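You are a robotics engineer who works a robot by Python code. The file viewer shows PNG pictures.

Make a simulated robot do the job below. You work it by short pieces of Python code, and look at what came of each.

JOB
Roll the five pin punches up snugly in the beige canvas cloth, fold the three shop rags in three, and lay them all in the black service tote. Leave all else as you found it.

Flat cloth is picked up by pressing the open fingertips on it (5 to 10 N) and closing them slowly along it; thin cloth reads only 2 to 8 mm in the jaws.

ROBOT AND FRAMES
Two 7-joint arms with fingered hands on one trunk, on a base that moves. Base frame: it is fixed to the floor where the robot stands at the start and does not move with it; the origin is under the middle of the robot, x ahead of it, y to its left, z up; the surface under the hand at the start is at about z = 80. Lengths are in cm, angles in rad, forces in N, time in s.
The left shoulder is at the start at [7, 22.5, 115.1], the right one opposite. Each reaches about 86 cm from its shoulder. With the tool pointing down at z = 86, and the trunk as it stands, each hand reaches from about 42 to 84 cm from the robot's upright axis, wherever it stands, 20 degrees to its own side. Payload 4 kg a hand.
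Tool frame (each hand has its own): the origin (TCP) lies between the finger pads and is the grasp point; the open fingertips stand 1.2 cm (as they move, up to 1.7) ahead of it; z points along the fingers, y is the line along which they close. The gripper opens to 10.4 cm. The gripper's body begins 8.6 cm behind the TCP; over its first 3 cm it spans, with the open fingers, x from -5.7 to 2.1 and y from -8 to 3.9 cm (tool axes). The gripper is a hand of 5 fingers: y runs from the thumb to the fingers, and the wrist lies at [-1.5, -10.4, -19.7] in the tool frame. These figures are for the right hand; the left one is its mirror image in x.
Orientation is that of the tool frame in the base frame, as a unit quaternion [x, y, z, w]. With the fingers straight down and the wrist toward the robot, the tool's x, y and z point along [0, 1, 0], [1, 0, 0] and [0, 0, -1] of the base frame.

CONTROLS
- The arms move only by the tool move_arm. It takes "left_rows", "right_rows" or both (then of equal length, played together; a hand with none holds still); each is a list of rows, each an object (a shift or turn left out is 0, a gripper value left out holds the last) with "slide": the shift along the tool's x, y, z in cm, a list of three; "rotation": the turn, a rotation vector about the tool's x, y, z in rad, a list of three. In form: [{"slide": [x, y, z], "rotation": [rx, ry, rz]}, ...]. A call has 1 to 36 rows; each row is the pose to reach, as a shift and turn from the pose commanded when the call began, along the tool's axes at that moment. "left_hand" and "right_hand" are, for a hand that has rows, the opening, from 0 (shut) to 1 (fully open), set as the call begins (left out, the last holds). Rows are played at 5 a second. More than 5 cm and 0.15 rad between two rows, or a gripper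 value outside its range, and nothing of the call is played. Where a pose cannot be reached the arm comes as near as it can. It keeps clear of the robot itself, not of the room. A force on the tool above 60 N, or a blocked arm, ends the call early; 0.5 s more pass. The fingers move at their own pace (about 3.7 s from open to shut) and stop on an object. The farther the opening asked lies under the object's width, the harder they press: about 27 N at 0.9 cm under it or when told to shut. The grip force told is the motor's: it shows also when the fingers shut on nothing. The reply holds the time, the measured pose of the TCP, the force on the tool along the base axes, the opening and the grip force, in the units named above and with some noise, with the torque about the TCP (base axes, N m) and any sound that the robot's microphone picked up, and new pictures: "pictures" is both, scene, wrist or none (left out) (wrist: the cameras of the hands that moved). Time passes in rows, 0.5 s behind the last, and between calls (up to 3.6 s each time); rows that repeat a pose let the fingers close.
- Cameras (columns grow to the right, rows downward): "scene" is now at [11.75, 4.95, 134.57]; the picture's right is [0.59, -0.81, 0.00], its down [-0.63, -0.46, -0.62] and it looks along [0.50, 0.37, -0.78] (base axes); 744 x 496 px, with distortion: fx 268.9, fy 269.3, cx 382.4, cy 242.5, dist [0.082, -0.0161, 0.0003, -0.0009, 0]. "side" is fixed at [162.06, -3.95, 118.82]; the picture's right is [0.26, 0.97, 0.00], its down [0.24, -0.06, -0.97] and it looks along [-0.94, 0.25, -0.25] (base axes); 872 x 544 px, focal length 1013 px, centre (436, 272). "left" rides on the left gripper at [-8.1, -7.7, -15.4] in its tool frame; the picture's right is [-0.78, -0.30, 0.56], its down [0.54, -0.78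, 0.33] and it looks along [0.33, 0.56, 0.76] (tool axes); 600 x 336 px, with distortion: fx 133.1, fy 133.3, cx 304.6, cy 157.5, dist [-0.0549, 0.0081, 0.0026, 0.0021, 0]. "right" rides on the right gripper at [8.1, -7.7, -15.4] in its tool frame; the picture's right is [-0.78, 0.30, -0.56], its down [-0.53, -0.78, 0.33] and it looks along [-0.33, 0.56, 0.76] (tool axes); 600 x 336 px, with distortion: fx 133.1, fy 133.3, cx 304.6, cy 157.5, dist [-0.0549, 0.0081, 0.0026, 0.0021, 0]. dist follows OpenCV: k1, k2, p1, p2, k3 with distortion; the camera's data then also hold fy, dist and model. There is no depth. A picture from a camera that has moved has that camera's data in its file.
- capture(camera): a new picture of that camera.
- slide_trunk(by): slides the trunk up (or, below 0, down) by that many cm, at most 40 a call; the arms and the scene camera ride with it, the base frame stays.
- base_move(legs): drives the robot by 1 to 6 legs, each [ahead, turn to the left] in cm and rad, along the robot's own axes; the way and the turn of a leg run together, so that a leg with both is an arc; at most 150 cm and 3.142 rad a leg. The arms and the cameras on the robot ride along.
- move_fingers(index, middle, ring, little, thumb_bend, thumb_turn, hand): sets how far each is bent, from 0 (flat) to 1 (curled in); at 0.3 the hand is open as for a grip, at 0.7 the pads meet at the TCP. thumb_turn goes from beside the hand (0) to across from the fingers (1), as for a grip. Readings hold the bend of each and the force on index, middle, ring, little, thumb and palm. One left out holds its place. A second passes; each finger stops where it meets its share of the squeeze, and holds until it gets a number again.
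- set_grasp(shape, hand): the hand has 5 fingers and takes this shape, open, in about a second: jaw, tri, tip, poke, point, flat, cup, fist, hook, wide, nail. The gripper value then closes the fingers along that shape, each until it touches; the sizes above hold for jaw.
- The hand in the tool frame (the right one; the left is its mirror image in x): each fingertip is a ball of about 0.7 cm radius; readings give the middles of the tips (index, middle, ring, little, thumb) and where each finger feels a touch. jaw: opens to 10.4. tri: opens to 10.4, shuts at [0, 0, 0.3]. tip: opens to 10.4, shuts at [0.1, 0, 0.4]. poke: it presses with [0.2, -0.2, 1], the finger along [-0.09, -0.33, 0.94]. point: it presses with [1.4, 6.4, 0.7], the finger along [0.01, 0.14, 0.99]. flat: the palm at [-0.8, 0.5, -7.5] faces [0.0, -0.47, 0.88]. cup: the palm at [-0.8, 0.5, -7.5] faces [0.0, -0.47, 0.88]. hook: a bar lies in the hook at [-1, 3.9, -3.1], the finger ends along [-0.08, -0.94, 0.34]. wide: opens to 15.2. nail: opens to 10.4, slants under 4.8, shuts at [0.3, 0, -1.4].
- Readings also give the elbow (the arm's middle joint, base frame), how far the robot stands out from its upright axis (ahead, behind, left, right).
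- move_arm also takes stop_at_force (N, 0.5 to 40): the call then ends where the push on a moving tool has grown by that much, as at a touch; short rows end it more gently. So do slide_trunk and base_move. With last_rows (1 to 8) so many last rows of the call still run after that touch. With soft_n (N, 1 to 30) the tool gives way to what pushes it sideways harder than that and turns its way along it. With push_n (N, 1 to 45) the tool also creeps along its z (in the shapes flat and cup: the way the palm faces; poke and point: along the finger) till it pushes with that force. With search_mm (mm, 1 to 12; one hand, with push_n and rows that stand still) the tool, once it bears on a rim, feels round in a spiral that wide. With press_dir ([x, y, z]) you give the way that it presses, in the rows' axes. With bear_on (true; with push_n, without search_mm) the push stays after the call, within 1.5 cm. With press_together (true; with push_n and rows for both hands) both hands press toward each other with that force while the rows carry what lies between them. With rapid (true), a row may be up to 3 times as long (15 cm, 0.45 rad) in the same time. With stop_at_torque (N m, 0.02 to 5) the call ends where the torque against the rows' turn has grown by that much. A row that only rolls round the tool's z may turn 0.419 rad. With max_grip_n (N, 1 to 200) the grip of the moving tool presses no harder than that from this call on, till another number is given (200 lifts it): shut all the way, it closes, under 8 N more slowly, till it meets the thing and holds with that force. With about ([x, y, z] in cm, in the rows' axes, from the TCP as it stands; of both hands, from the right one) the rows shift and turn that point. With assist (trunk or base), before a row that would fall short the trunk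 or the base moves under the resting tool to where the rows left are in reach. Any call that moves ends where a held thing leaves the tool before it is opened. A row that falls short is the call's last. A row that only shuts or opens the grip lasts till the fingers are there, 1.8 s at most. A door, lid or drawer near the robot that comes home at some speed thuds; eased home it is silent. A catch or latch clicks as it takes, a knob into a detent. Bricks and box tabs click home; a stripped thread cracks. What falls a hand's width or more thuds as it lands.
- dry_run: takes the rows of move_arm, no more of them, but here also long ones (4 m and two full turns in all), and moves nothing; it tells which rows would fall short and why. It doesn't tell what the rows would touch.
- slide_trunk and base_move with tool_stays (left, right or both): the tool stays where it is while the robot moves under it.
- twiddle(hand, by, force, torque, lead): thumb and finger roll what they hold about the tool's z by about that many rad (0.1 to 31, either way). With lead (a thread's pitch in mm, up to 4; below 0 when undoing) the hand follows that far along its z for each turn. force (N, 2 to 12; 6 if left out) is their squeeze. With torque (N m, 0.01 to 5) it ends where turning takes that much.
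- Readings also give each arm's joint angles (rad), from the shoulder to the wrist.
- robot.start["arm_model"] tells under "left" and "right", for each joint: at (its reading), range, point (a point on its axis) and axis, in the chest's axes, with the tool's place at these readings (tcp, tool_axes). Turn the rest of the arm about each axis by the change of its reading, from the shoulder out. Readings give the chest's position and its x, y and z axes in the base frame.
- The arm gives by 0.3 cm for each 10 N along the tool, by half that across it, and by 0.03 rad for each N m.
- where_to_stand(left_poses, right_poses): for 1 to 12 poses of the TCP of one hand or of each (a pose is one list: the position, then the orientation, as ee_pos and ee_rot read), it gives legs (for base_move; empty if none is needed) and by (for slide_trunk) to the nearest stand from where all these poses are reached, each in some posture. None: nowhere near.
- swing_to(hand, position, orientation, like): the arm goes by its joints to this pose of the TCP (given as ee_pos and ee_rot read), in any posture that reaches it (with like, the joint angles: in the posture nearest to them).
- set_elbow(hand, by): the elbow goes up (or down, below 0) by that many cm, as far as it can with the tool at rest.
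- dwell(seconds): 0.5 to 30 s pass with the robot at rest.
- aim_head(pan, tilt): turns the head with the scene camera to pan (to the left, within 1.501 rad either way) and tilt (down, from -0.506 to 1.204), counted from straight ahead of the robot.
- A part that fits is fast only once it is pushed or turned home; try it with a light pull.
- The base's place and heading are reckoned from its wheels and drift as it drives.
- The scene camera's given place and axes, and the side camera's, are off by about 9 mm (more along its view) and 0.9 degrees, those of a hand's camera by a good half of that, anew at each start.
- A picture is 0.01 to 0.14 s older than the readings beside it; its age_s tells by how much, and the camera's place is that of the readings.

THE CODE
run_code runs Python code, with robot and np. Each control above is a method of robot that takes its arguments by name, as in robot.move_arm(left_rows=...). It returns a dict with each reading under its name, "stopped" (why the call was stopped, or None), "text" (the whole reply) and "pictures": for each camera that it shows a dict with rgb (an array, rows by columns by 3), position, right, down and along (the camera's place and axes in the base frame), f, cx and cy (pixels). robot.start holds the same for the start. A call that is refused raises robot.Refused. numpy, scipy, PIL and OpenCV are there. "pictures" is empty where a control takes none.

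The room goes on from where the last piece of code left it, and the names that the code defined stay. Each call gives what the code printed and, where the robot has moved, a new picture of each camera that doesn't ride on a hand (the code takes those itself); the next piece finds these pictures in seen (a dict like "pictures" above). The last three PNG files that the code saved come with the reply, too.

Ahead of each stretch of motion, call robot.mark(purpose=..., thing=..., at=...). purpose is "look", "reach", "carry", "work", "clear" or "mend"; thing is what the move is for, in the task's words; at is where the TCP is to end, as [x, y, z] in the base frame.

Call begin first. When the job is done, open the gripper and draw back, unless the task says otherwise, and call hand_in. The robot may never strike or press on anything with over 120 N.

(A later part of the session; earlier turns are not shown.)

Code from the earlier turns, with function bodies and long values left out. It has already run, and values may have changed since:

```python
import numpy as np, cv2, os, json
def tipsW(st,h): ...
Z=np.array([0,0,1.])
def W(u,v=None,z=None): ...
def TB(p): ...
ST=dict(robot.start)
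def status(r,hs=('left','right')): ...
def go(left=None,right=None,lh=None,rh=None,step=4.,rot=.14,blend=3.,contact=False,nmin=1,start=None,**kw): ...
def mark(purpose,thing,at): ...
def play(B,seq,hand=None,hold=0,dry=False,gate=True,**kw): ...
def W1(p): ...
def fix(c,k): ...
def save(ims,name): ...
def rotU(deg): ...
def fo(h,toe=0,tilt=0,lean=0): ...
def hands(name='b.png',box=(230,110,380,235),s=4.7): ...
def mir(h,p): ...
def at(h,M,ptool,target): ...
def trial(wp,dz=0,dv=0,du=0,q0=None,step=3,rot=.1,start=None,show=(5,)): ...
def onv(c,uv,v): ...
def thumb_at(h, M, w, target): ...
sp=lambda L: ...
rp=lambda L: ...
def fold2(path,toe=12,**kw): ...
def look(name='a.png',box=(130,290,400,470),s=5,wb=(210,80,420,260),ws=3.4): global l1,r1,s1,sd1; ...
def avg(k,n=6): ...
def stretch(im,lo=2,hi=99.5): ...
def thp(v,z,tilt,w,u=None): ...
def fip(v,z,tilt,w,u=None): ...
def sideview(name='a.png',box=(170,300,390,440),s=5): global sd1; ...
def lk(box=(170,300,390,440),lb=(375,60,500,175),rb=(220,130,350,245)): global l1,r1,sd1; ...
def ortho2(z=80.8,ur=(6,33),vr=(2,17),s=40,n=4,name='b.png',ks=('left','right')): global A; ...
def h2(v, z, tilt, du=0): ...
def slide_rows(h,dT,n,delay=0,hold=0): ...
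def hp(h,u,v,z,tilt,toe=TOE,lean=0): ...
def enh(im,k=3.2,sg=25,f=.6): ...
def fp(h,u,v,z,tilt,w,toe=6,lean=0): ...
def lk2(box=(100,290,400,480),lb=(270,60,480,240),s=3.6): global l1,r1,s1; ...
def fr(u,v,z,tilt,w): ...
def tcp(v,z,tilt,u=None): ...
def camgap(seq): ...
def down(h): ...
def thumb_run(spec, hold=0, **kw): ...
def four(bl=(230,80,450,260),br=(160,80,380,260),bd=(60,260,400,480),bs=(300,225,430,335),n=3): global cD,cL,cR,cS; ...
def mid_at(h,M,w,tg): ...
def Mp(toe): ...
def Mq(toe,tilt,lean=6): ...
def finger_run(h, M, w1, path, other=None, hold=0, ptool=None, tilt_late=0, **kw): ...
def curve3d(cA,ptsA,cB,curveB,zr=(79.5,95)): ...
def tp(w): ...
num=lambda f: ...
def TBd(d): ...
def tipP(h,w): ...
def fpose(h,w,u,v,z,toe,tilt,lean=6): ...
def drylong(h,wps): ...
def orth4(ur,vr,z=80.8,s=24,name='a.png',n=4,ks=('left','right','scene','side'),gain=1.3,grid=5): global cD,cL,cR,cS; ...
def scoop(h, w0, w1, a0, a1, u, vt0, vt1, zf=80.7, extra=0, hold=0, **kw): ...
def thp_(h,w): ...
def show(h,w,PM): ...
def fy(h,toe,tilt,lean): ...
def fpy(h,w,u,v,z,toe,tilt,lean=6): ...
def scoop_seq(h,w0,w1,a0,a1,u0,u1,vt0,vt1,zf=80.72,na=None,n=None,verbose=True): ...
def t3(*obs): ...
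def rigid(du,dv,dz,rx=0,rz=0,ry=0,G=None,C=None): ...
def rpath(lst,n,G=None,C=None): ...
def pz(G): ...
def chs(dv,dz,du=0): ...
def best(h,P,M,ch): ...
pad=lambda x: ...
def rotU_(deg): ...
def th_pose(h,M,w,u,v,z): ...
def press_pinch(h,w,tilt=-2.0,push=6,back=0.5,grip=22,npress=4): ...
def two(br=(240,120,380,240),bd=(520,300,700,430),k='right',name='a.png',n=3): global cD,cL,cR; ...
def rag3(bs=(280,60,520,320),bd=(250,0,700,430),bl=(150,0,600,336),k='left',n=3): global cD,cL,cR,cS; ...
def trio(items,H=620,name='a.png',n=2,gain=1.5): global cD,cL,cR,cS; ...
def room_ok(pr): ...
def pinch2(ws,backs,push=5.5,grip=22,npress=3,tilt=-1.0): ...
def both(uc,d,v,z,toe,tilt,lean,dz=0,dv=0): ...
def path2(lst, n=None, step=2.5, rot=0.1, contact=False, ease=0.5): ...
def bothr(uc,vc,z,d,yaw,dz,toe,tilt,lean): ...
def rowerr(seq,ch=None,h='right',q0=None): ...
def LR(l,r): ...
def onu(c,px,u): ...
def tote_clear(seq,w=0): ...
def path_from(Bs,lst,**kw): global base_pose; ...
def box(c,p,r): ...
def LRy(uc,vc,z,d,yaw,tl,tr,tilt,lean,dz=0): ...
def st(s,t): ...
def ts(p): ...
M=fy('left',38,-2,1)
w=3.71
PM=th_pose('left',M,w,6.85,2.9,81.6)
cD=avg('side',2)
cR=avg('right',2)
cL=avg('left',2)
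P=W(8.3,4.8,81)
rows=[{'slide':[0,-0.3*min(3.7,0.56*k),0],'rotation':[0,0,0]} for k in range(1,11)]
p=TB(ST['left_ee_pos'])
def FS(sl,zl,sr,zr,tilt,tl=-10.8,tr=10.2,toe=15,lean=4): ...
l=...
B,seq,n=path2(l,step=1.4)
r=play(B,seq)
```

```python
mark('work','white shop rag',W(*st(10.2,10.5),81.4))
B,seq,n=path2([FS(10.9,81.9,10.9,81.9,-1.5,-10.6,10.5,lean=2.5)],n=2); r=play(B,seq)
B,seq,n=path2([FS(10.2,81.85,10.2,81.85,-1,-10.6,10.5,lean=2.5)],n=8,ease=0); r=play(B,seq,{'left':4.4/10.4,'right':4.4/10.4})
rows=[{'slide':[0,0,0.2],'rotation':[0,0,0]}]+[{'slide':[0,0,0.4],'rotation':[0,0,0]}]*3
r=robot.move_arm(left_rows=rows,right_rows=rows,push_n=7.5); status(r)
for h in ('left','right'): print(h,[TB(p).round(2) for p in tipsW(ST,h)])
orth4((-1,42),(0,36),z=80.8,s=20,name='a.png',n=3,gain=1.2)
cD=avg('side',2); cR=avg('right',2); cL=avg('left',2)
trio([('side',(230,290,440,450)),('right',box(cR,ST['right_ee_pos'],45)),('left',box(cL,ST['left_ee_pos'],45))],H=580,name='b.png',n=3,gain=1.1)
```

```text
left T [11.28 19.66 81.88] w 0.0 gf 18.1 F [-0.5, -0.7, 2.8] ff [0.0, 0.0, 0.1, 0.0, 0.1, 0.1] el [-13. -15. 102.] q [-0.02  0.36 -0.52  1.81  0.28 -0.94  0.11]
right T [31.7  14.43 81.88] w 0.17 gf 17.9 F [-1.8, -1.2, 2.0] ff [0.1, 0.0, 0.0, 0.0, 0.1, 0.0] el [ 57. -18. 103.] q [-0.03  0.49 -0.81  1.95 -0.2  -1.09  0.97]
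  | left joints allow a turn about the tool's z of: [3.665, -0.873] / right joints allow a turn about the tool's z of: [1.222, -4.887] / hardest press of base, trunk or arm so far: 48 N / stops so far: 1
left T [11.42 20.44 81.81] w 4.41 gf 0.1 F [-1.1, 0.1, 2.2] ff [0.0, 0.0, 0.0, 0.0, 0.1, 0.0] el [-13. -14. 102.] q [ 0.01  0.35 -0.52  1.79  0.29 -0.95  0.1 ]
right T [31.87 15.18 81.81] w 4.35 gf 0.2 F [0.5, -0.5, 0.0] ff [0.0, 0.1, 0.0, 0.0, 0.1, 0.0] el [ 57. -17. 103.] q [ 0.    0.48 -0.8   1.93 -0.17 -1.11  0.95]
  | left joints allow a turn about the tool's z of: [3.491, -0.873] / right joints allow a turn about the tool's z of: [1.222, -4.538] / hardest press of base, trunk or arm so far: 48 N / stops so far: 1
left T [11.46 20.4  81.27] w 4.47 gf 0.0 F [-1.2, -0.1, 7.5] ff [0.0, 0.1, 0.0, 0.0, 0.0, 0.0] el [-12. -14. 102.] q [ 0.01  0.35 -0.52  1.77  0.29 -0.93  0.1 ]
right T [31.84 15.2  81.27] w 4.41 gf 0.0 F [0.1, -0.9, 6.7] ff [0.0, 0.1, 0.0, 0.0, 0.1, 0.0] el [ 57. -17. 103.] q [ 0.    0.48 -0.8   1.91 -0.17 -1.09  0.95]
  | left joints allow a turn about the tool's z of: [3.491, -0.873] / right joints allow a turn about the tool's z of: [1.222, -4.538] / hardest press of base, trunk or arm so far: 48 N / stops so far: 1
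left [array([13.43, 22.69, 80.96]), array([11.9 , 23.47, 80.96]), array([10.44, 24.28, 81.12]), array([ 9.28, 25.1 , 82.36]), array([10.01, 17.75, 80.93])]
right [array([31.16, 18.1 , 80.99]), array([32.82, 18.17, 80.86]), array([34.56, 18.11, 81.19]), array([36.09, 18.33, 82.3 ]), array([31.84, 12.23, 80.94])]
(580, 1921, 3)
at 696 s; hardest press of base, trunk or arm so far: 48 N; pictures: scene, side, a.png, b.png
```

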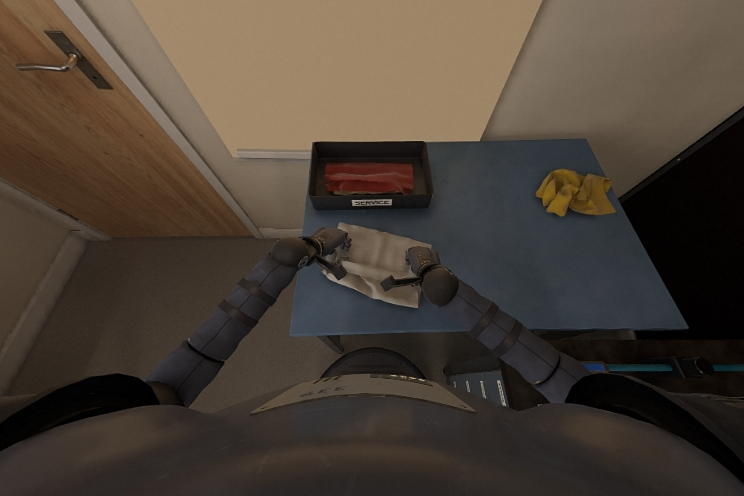

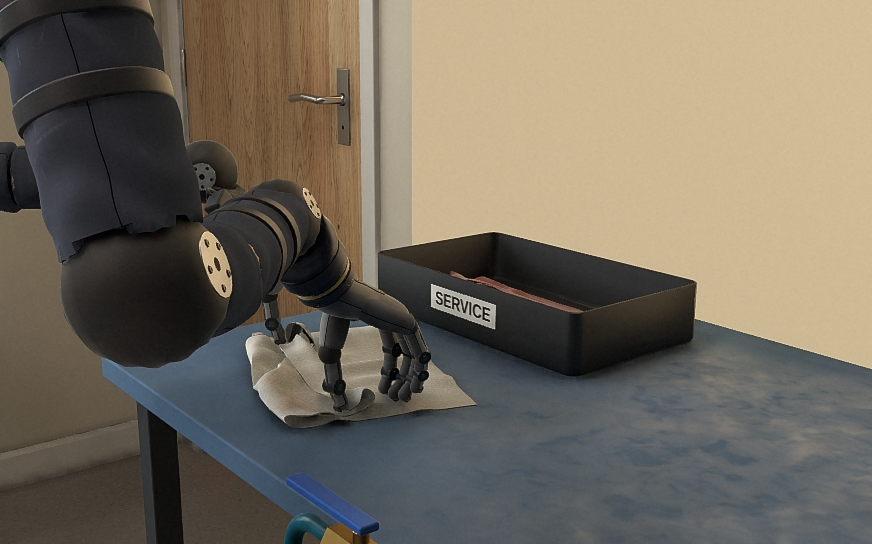

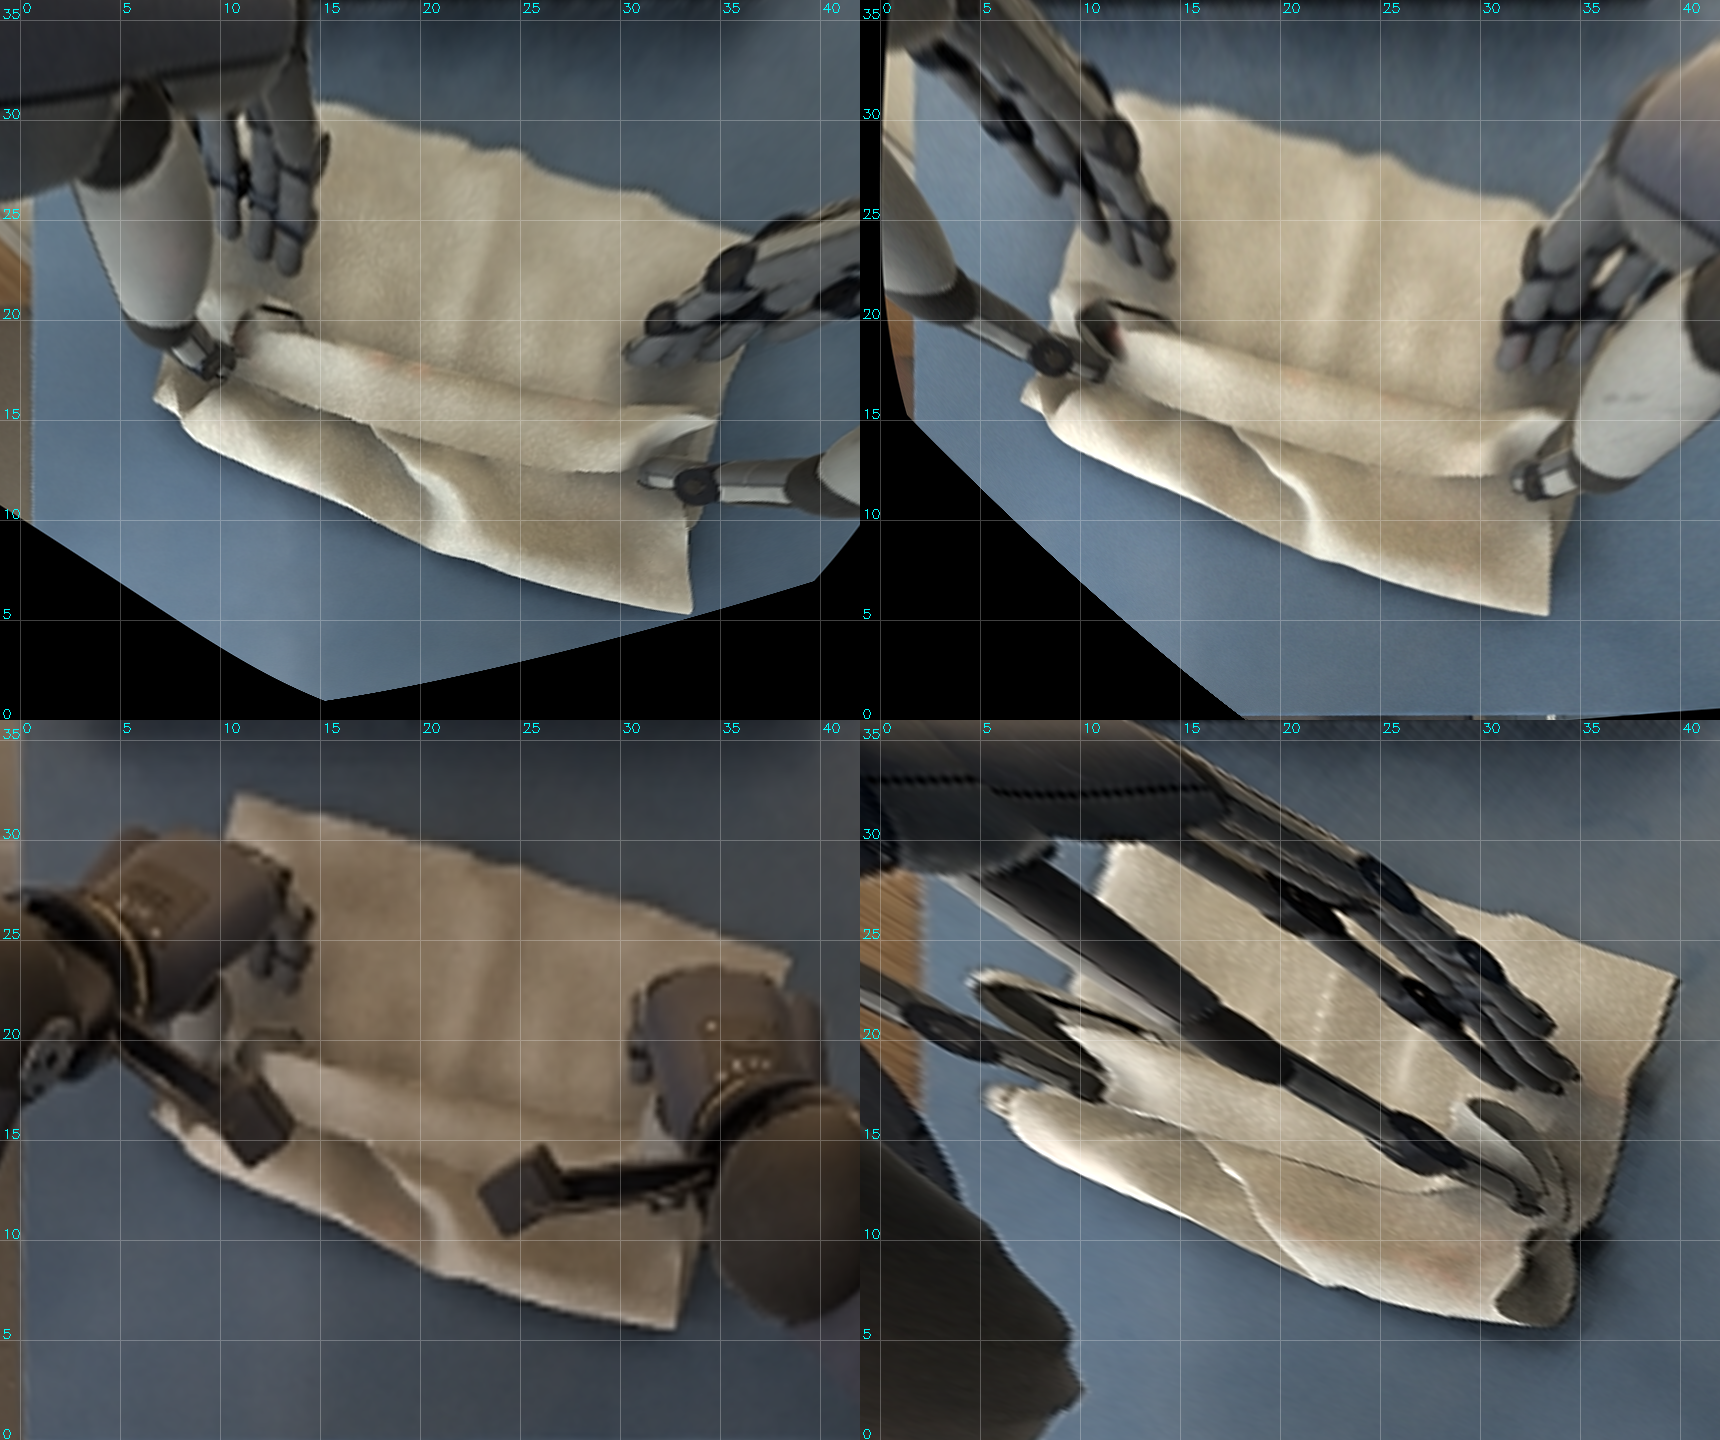

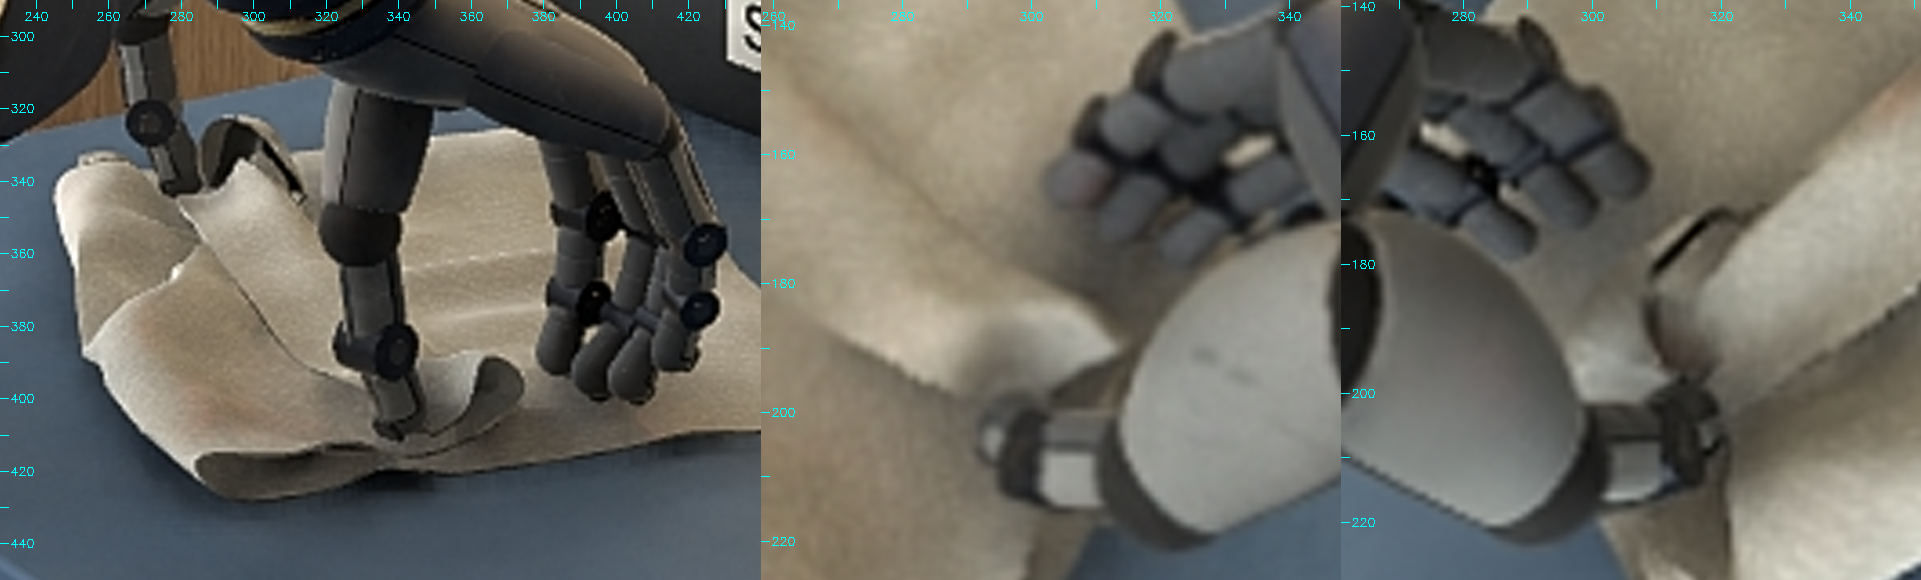

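```python
a={}
for h in ('left','right'):
    a[h+'_rows']=[{'slide':[0,-0.2*min(4.4,0.56*k),0],'rotation':[0,0,0]} for k in range(1,13)]; a[h+'_hand']=0.0
r=robot.move_arm(**a,push_n=7.5,max_grip_n=20); status(r)
pl=TB(ST['left_ee_pos']); pr_=TB(ST['right_ee_pos'])
l=[LR((pl[0],pl[1],83,29,-2,2.5),(pr_[0],pr_[1],83,1,-2,2.5)),LR((pl[0]-0.3,pl[1]+0.8,88,27,-8,3),(pr_[0]-0.1,pr_[1]+2.2,88,6,-8,3)),both(21,21.2,22,95,20,-16,3,dv=-2)]
B,seq,n=path2(l,step=1.5,contact=True); print(n,camgap(seq).min())
mark('work','white shop rag',seq['right'][-1][0]); r=play(B,seq)
cD=avg('side',2)
trio([('side',box(cD,W(26,22,90),120)),('scene',(300,190,460,310))],H=800,name='a.png',n=3,gain=1.1)
trio([('right',(140,70,380,300)),('left',(240,70,480,300))],H=800,name='b.png',n=3,gain=1.1)
```

```text
left T [11.09 19.71 81.29] w 0.0 gf 20.3 F [-0.6, -0.6, 9.2] ff [0.1, 0.1, 0.1, 0.0, 0.1, 0.0] el [-13. -15. 102.] q [-0.01  0.36 -0.52  1.79  0.29 -0.92  0.1 ]
right T [31.72 14.34 81.33] w 0.0 gf 20.6 F [-1.7, -1.1, 7.8] ff [0.0, 0.1, 0.1, 0.1, 0.0, 0.1] el [ 57. -18. 103.] q [-0.02  0.48 -0.8   1.93 -0.19 -1.09  0.96]
  | left joints allow a turn about the tool's z of: [3.665, -0.873] / right joints allow a turn about the tool's z of: [1.222, -4.712] / hardest press of base, trunk or arm so far: 48 N / stops so far: 1
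13 11.143572186567143
left T [10.38 23.03 94.9 ] w 0.0 gf 20.4 F [1.2, -0.9, 1.8] ff [0.0, 0.1, 0.1, 0.0, 0.0, 0.1] el [-13. -16. 102.] q [-0.05  0.35 -0.38  2.13  0.17 -1.02  0.25]
right T [31.77 20.98 94.81] w 0.0 gf 19.6 F [-0.7, 0.5, 0.6] ff [0.1, 0.0, 0.0, 0.0, 0.0, 0.0] el [ 63. -12. 108.] q [ 0.18  0.7  -0.78  2.16  0.11 -0.94  0.72]
  | left joints allow a turn about the tool's z of: [4.887, -0.698] / right joints allow a turn about the tool's z of: [1.571, -4.887] / hardest press of base, trunk or arm so far: 48 N / stops so far: 1
(800, 1866, 3)
(800, 1668, 3)
at 702 s; hardest press of base, trunk or arm so far: 48 N; pictures: scene, side, a.png, b.png
```

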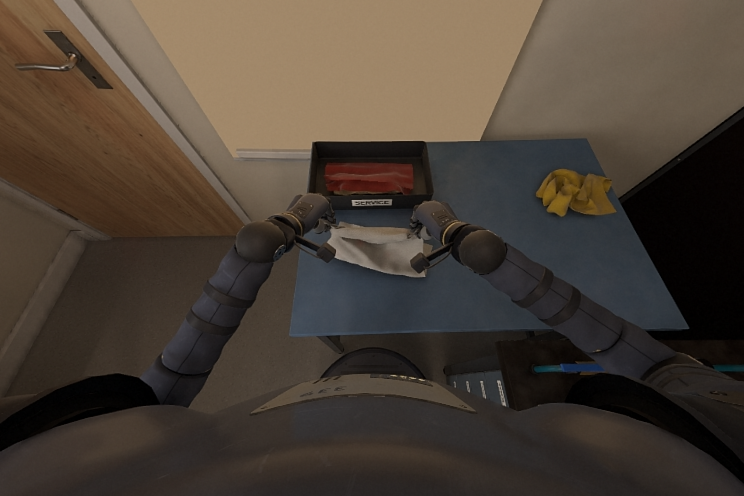

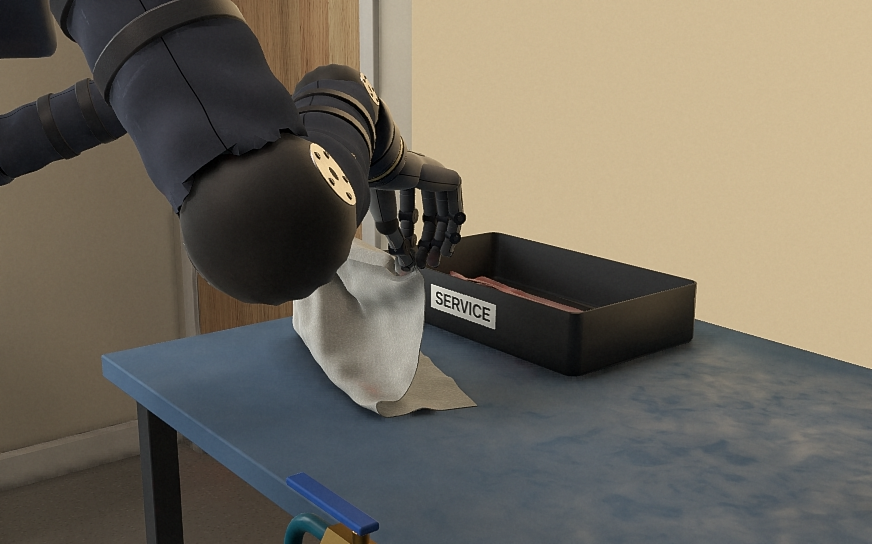

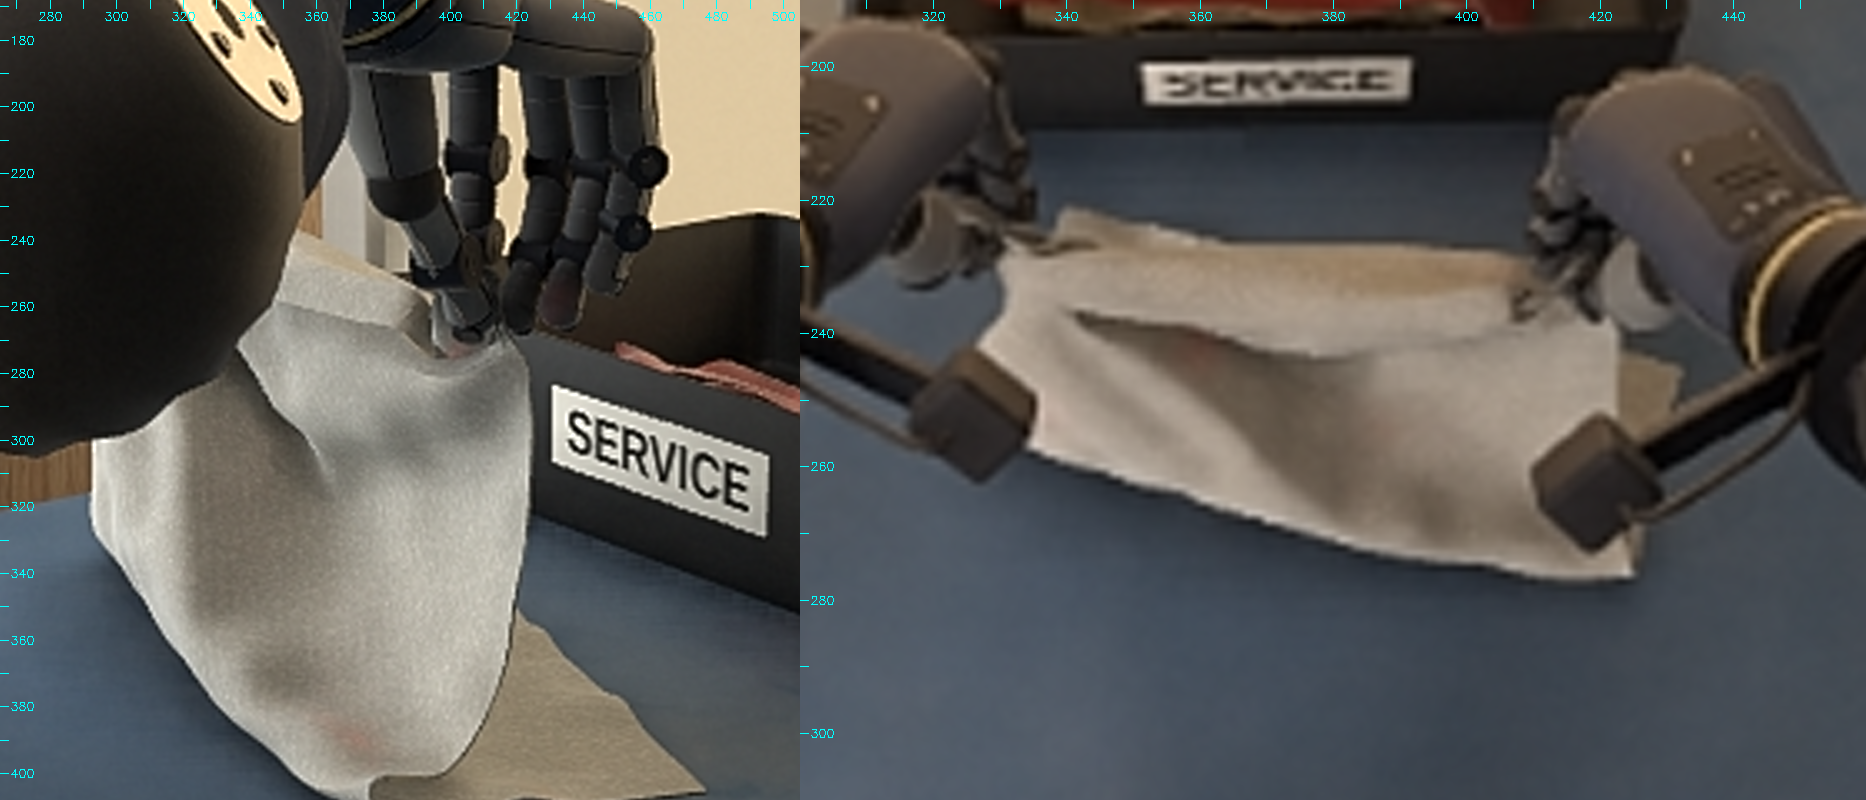

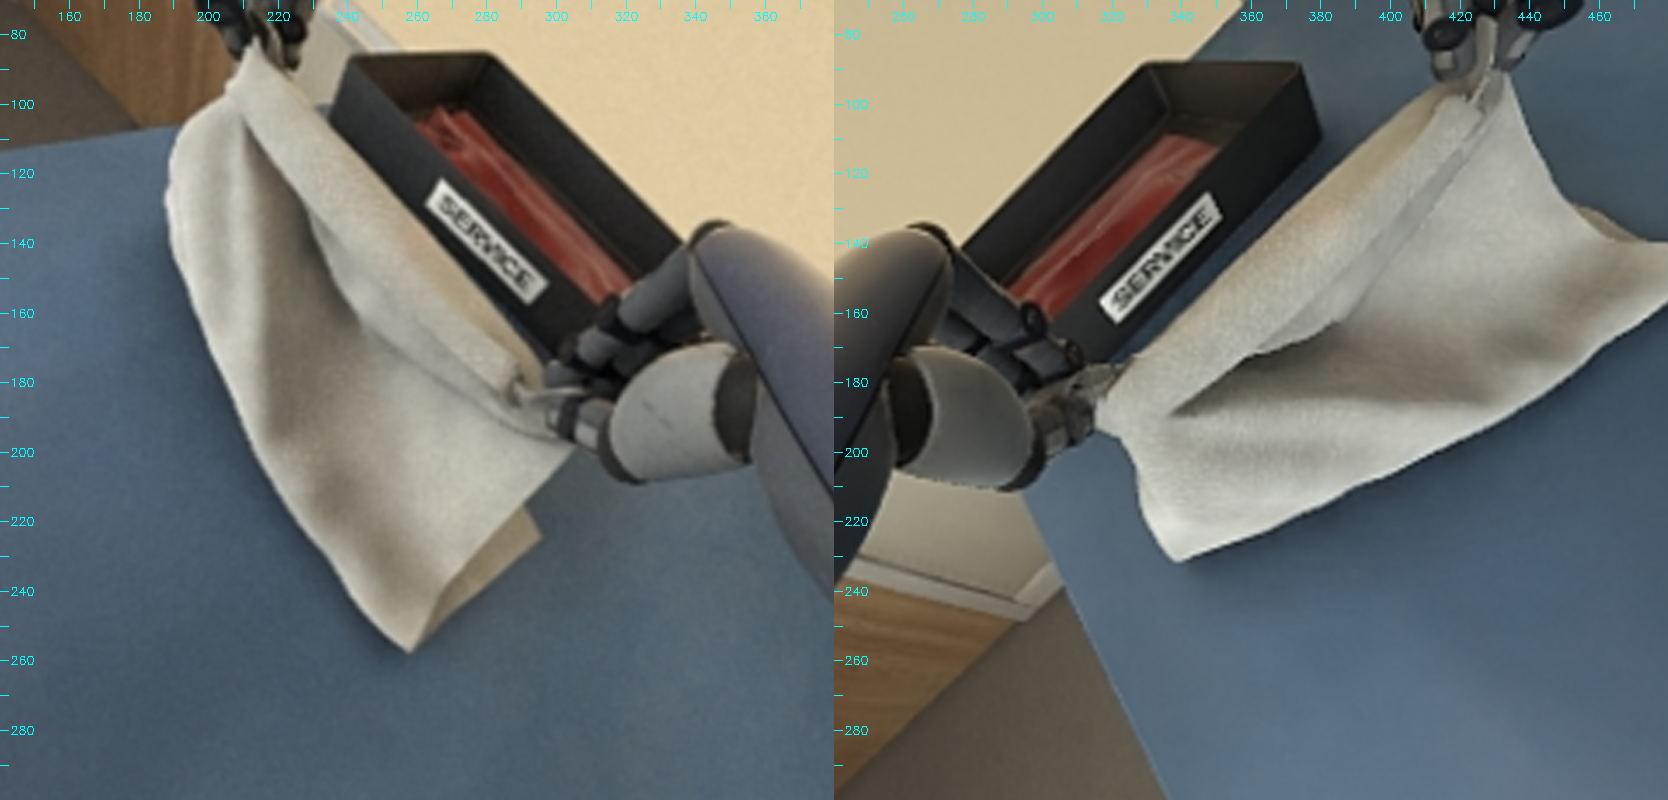

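```python
print([k for k in ST if 'torq' in k], [ST[k] for k in ST if 'torq' in k])
Hm=np.array([24.85,28.0]); dS=np.array([-0.277,-0.961]); eT=np.array([0.961,-0.277])
def FS(sl,zl,sr,zr,tilt,tl=-10.8,tr=10.2,toe=15,lean=4): return LR((*st(sl,tl),zl,toe+16,tilt,lean),(*st(sr,tr),zr,toe-16,tilt,lean))
l=[FS(12.5,95.5,11,97,-16,-11.6,9.4,toe=18),FS(17,93.2,17.3,94.3,-17,-11.2,9.8,toe=17),FS(20.3,90,21,91,-16,-11,10),FS(21.8,88.2,22.7,88.9,-14,-11,10),FS(19.8,87,20.6,87.7,-10,-10.9,10.2),FS(15.5,85.5,16.3,85.9,-5,-10.7,10.4),FS(11.8,83.3,12.4,83.5,0,-10.6,10.5,lean=3),FS(10.4,82.0,11.0,82.0,2,-10.6,10.5,lean=2.5)]
B,seq,n=path2(l,step=1.8); print(n,camgap(seq).round(0),[round(float(np.linalg.norm(a[0]-b[0])),1) for a,b in zip(seq['left'],seq['right'])][::3])
mark('mend','white shop rag',seq['right'][-1][0]); r=play(B,seq)
print([ST[k] for k in ST if 'torq' in k])
orth4((-1,42),(0,36),z=80.8,s=20,name='a.png',n=3,gain=1.2)
trio([('side',(220,280,500,450)),('right',(140,70,380,270))],H=640,name='b.png',n=3,gain=1.1)
```

```text
['left_wrist_torque', 'right_wrist_torque'] [[-0.1, 0.07, -0.1], [-0.2, -0.3, -0.17]]
24 [16. 16. 15. 15. 15. 15. 15. 15. 15. 15. 14. 14. 14. 13. 13. 13. 13. 12. 12. 12. 11. 11. 11. 10.] [21.4, 21.2, 21.0, 21.0, 21.0, 21.1, 21.1, 21.1]
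left T [11.77 20.96 82.01] w 0.0 gf 20.0 F [-1.4, -0.8, 1.2] ff [0.0, 0.1, 0.1, 0.1, 0.0, 0.0] el [-12. -12. 102.] q [ 0.07  0.34 -0.53  1.76  0.34 -1.02  0.06]
right T [31.86 14.54 82.07] w 0.0 gf 19.4 F [0.2, -2.0, 0.9] ff [0.0, 0.0, 0.0, 0.1, 0.1, 0.0] el [ 57. -16. 103.] q [ 0.01  0.47 -0.8   1.94 -0.12 -1.18  0.95]
  | left joints allow a turn about the tool's z of: [3.316, -0.873] / right joints allow a turn about the tool's z of: [1.396, -4.363] / hardest press of base, trunk or arm so far: 48 N / stops so far: 1
[[-0.06, -0.23, -0.01], [0.21, -0.11, -0.08]]
(640, 1822, 3)
at 707 s; hardest press of base, trunk or arm so far: 48 N; pictures: scene, side, a.png, b.png
```

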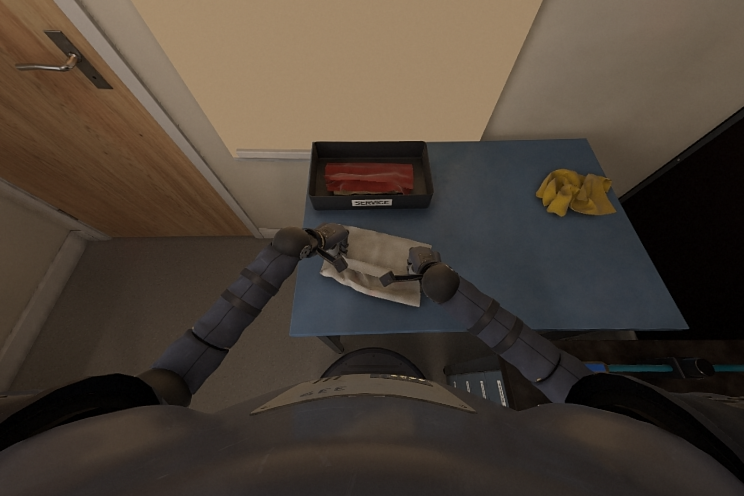

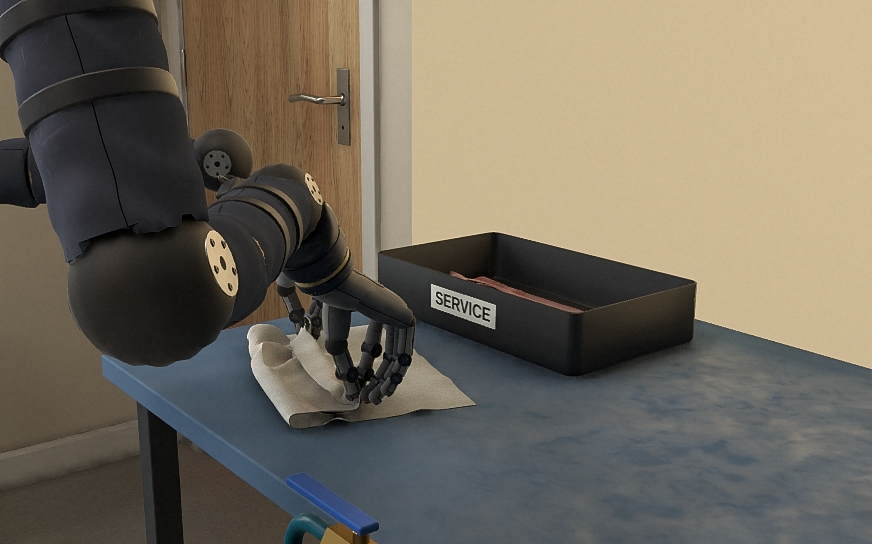

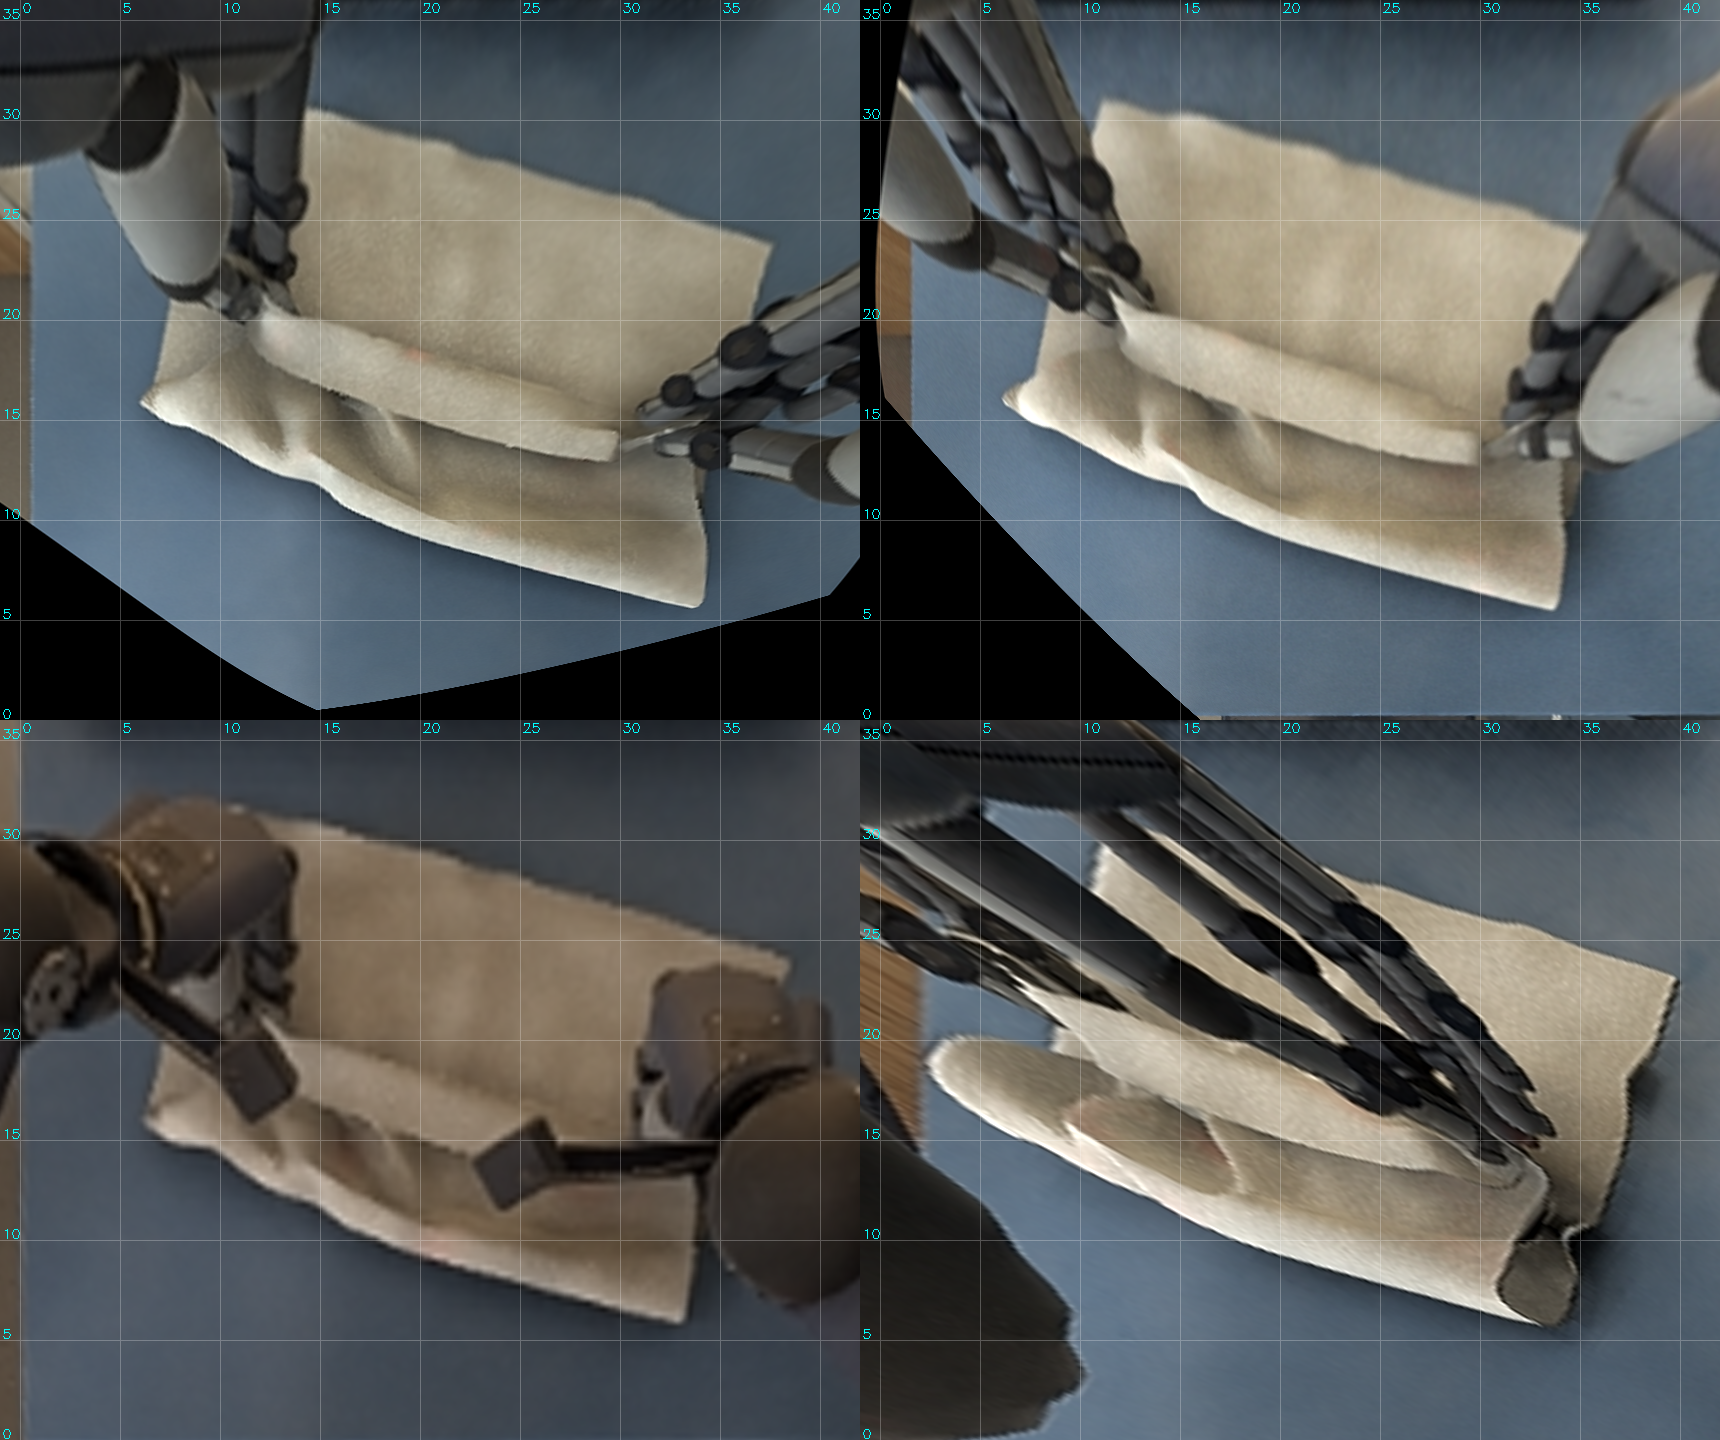

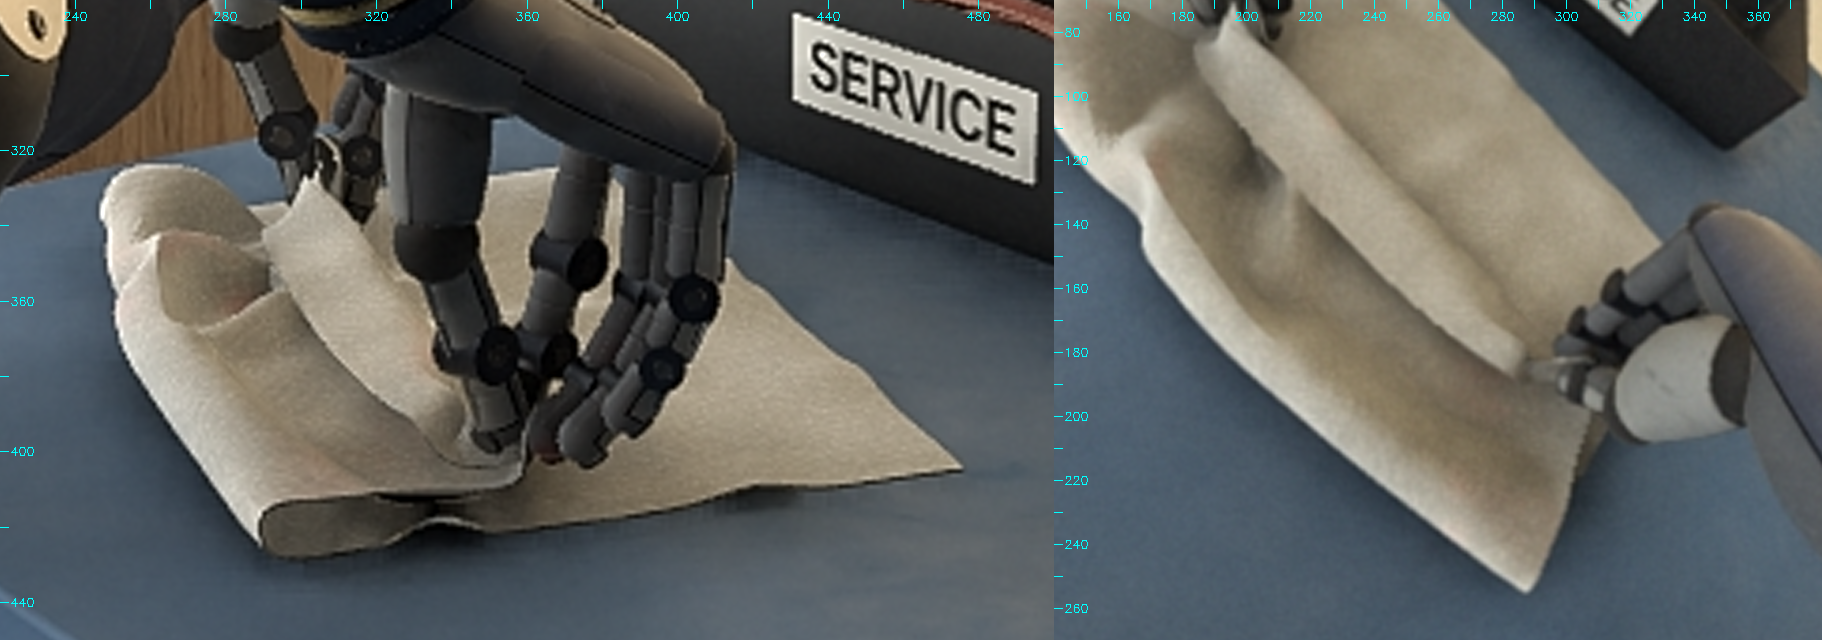

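```python
mark('work','white shop rag',W(*st(10.2,10.5),81.4))
B,seq,n=path2([FS(9.9,81.9,10.3,81.9,2.5,-10.6,10.5,lean=2.5)],n=8,ease=0); r=play(B,seq,{'left':4.8/10.4,'right':4.8/10.4})
rows=[{'slide':[0,0,0.25],'rotation':[0,0,0]}]+[{'slide':[0,0,0.48],'rotation':[0,0,0]}]*3
r=robot.move_arm(left_rows=rows,right_rows=rows,push_n=8); status(r)
for h in ('left','right'): print(h,[TB(p).round(2) for p in tipsW(ST,h)],ST[h+'_wrist_torque'])
D0=avg('side',3); S0=avg('scene',3); R0=avg('right',3); L0=avg('left',3)
cD=D0;cR=R0;cL=L0
trio([('side',(230,290,500,450)),('scene',(310,205,450,320))],H=640,name='b.png',n=3,gain=1.1)
```

```text
left T [11.9  21.38 81.88] w 4.73 gf 0.2 F [-0.6, 0.1, 2.3] ff [0.0, 0.0, 0.0, 0.0, 0.1, 0.1] el [-12. -12. 102.] q [ 0.08  0.33 -0.53  1.74  0.34 -1.03  0.06]
right T [32.1  15.19 81.83] w 4.76 gf 0.1 F [0.0, -1.2, 1.0] ff [0.0, 0.1, 0.0, 0.0, 0.0, 0.1] el [ 57. -16. 103.] q [ 0.02  0.47 -0.79  1.92 -0.11 -1.17  0.94]
  | left joints allow a turn about the tool's z of: [3.316, -0.873] / right joints allow a turn about the tool's z of: [1.396, -4.363] / hardest press of base, trunk or arm so far: 48 N / stops so far: 1
left T [11.95 21.4  81.31] w 4.73 gf 0.2 F [-1.1, 1.2, 5.3] ff [0.1, 0.1, 0.0, 0.0, 0.0, 0.0] el [-11. -12. 102.] q [ 0.08  0.32 -0.54  1.72  0.32 -1.02  0.06]
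right T [32.1  15.25 81.23] w 4.84 gf 0.0 F [0.3, 0.7, 7.3] ff [0.1, 0.1, 0.1, 0.1, 0.0, 0.0] el [ 56. -16. 103.] q [ 0.02  0.47 -0.8   1.9  -0.13 -1.14  0.95]
  | left joints allow a turn about the tool's z of: [3.316, -0.873] / right joints allow a turn about the tool's z of: [1.396, -4.363] / hardest press of base, trunk or arm so far: 48 N / stops so far: 1
left [array([14.07, 23.69, 80.81]), array([12.63, 24.62, 80.76]), array([11.2 , 25.54, 81.02]), array([ 9.96, 26.57, 82.13]), array([10.36, 18.56, 81.13])] [0.03, -0.32, -0.22]
right [array([31.57, 18.39, 80.8 ]), array([33.18, 18.39, 80.75]), array([34.89, 18.29, 80.92]), array([36.48, 18.49, 82.19]), array([32.03, 12.11, 81.04])] [0.15, -0.2, 0.04]
(640, 1859, 3)
at 711 s; hardest press of base, trunk or arm so far: 48 N; pictures: scene, side, b.png
```

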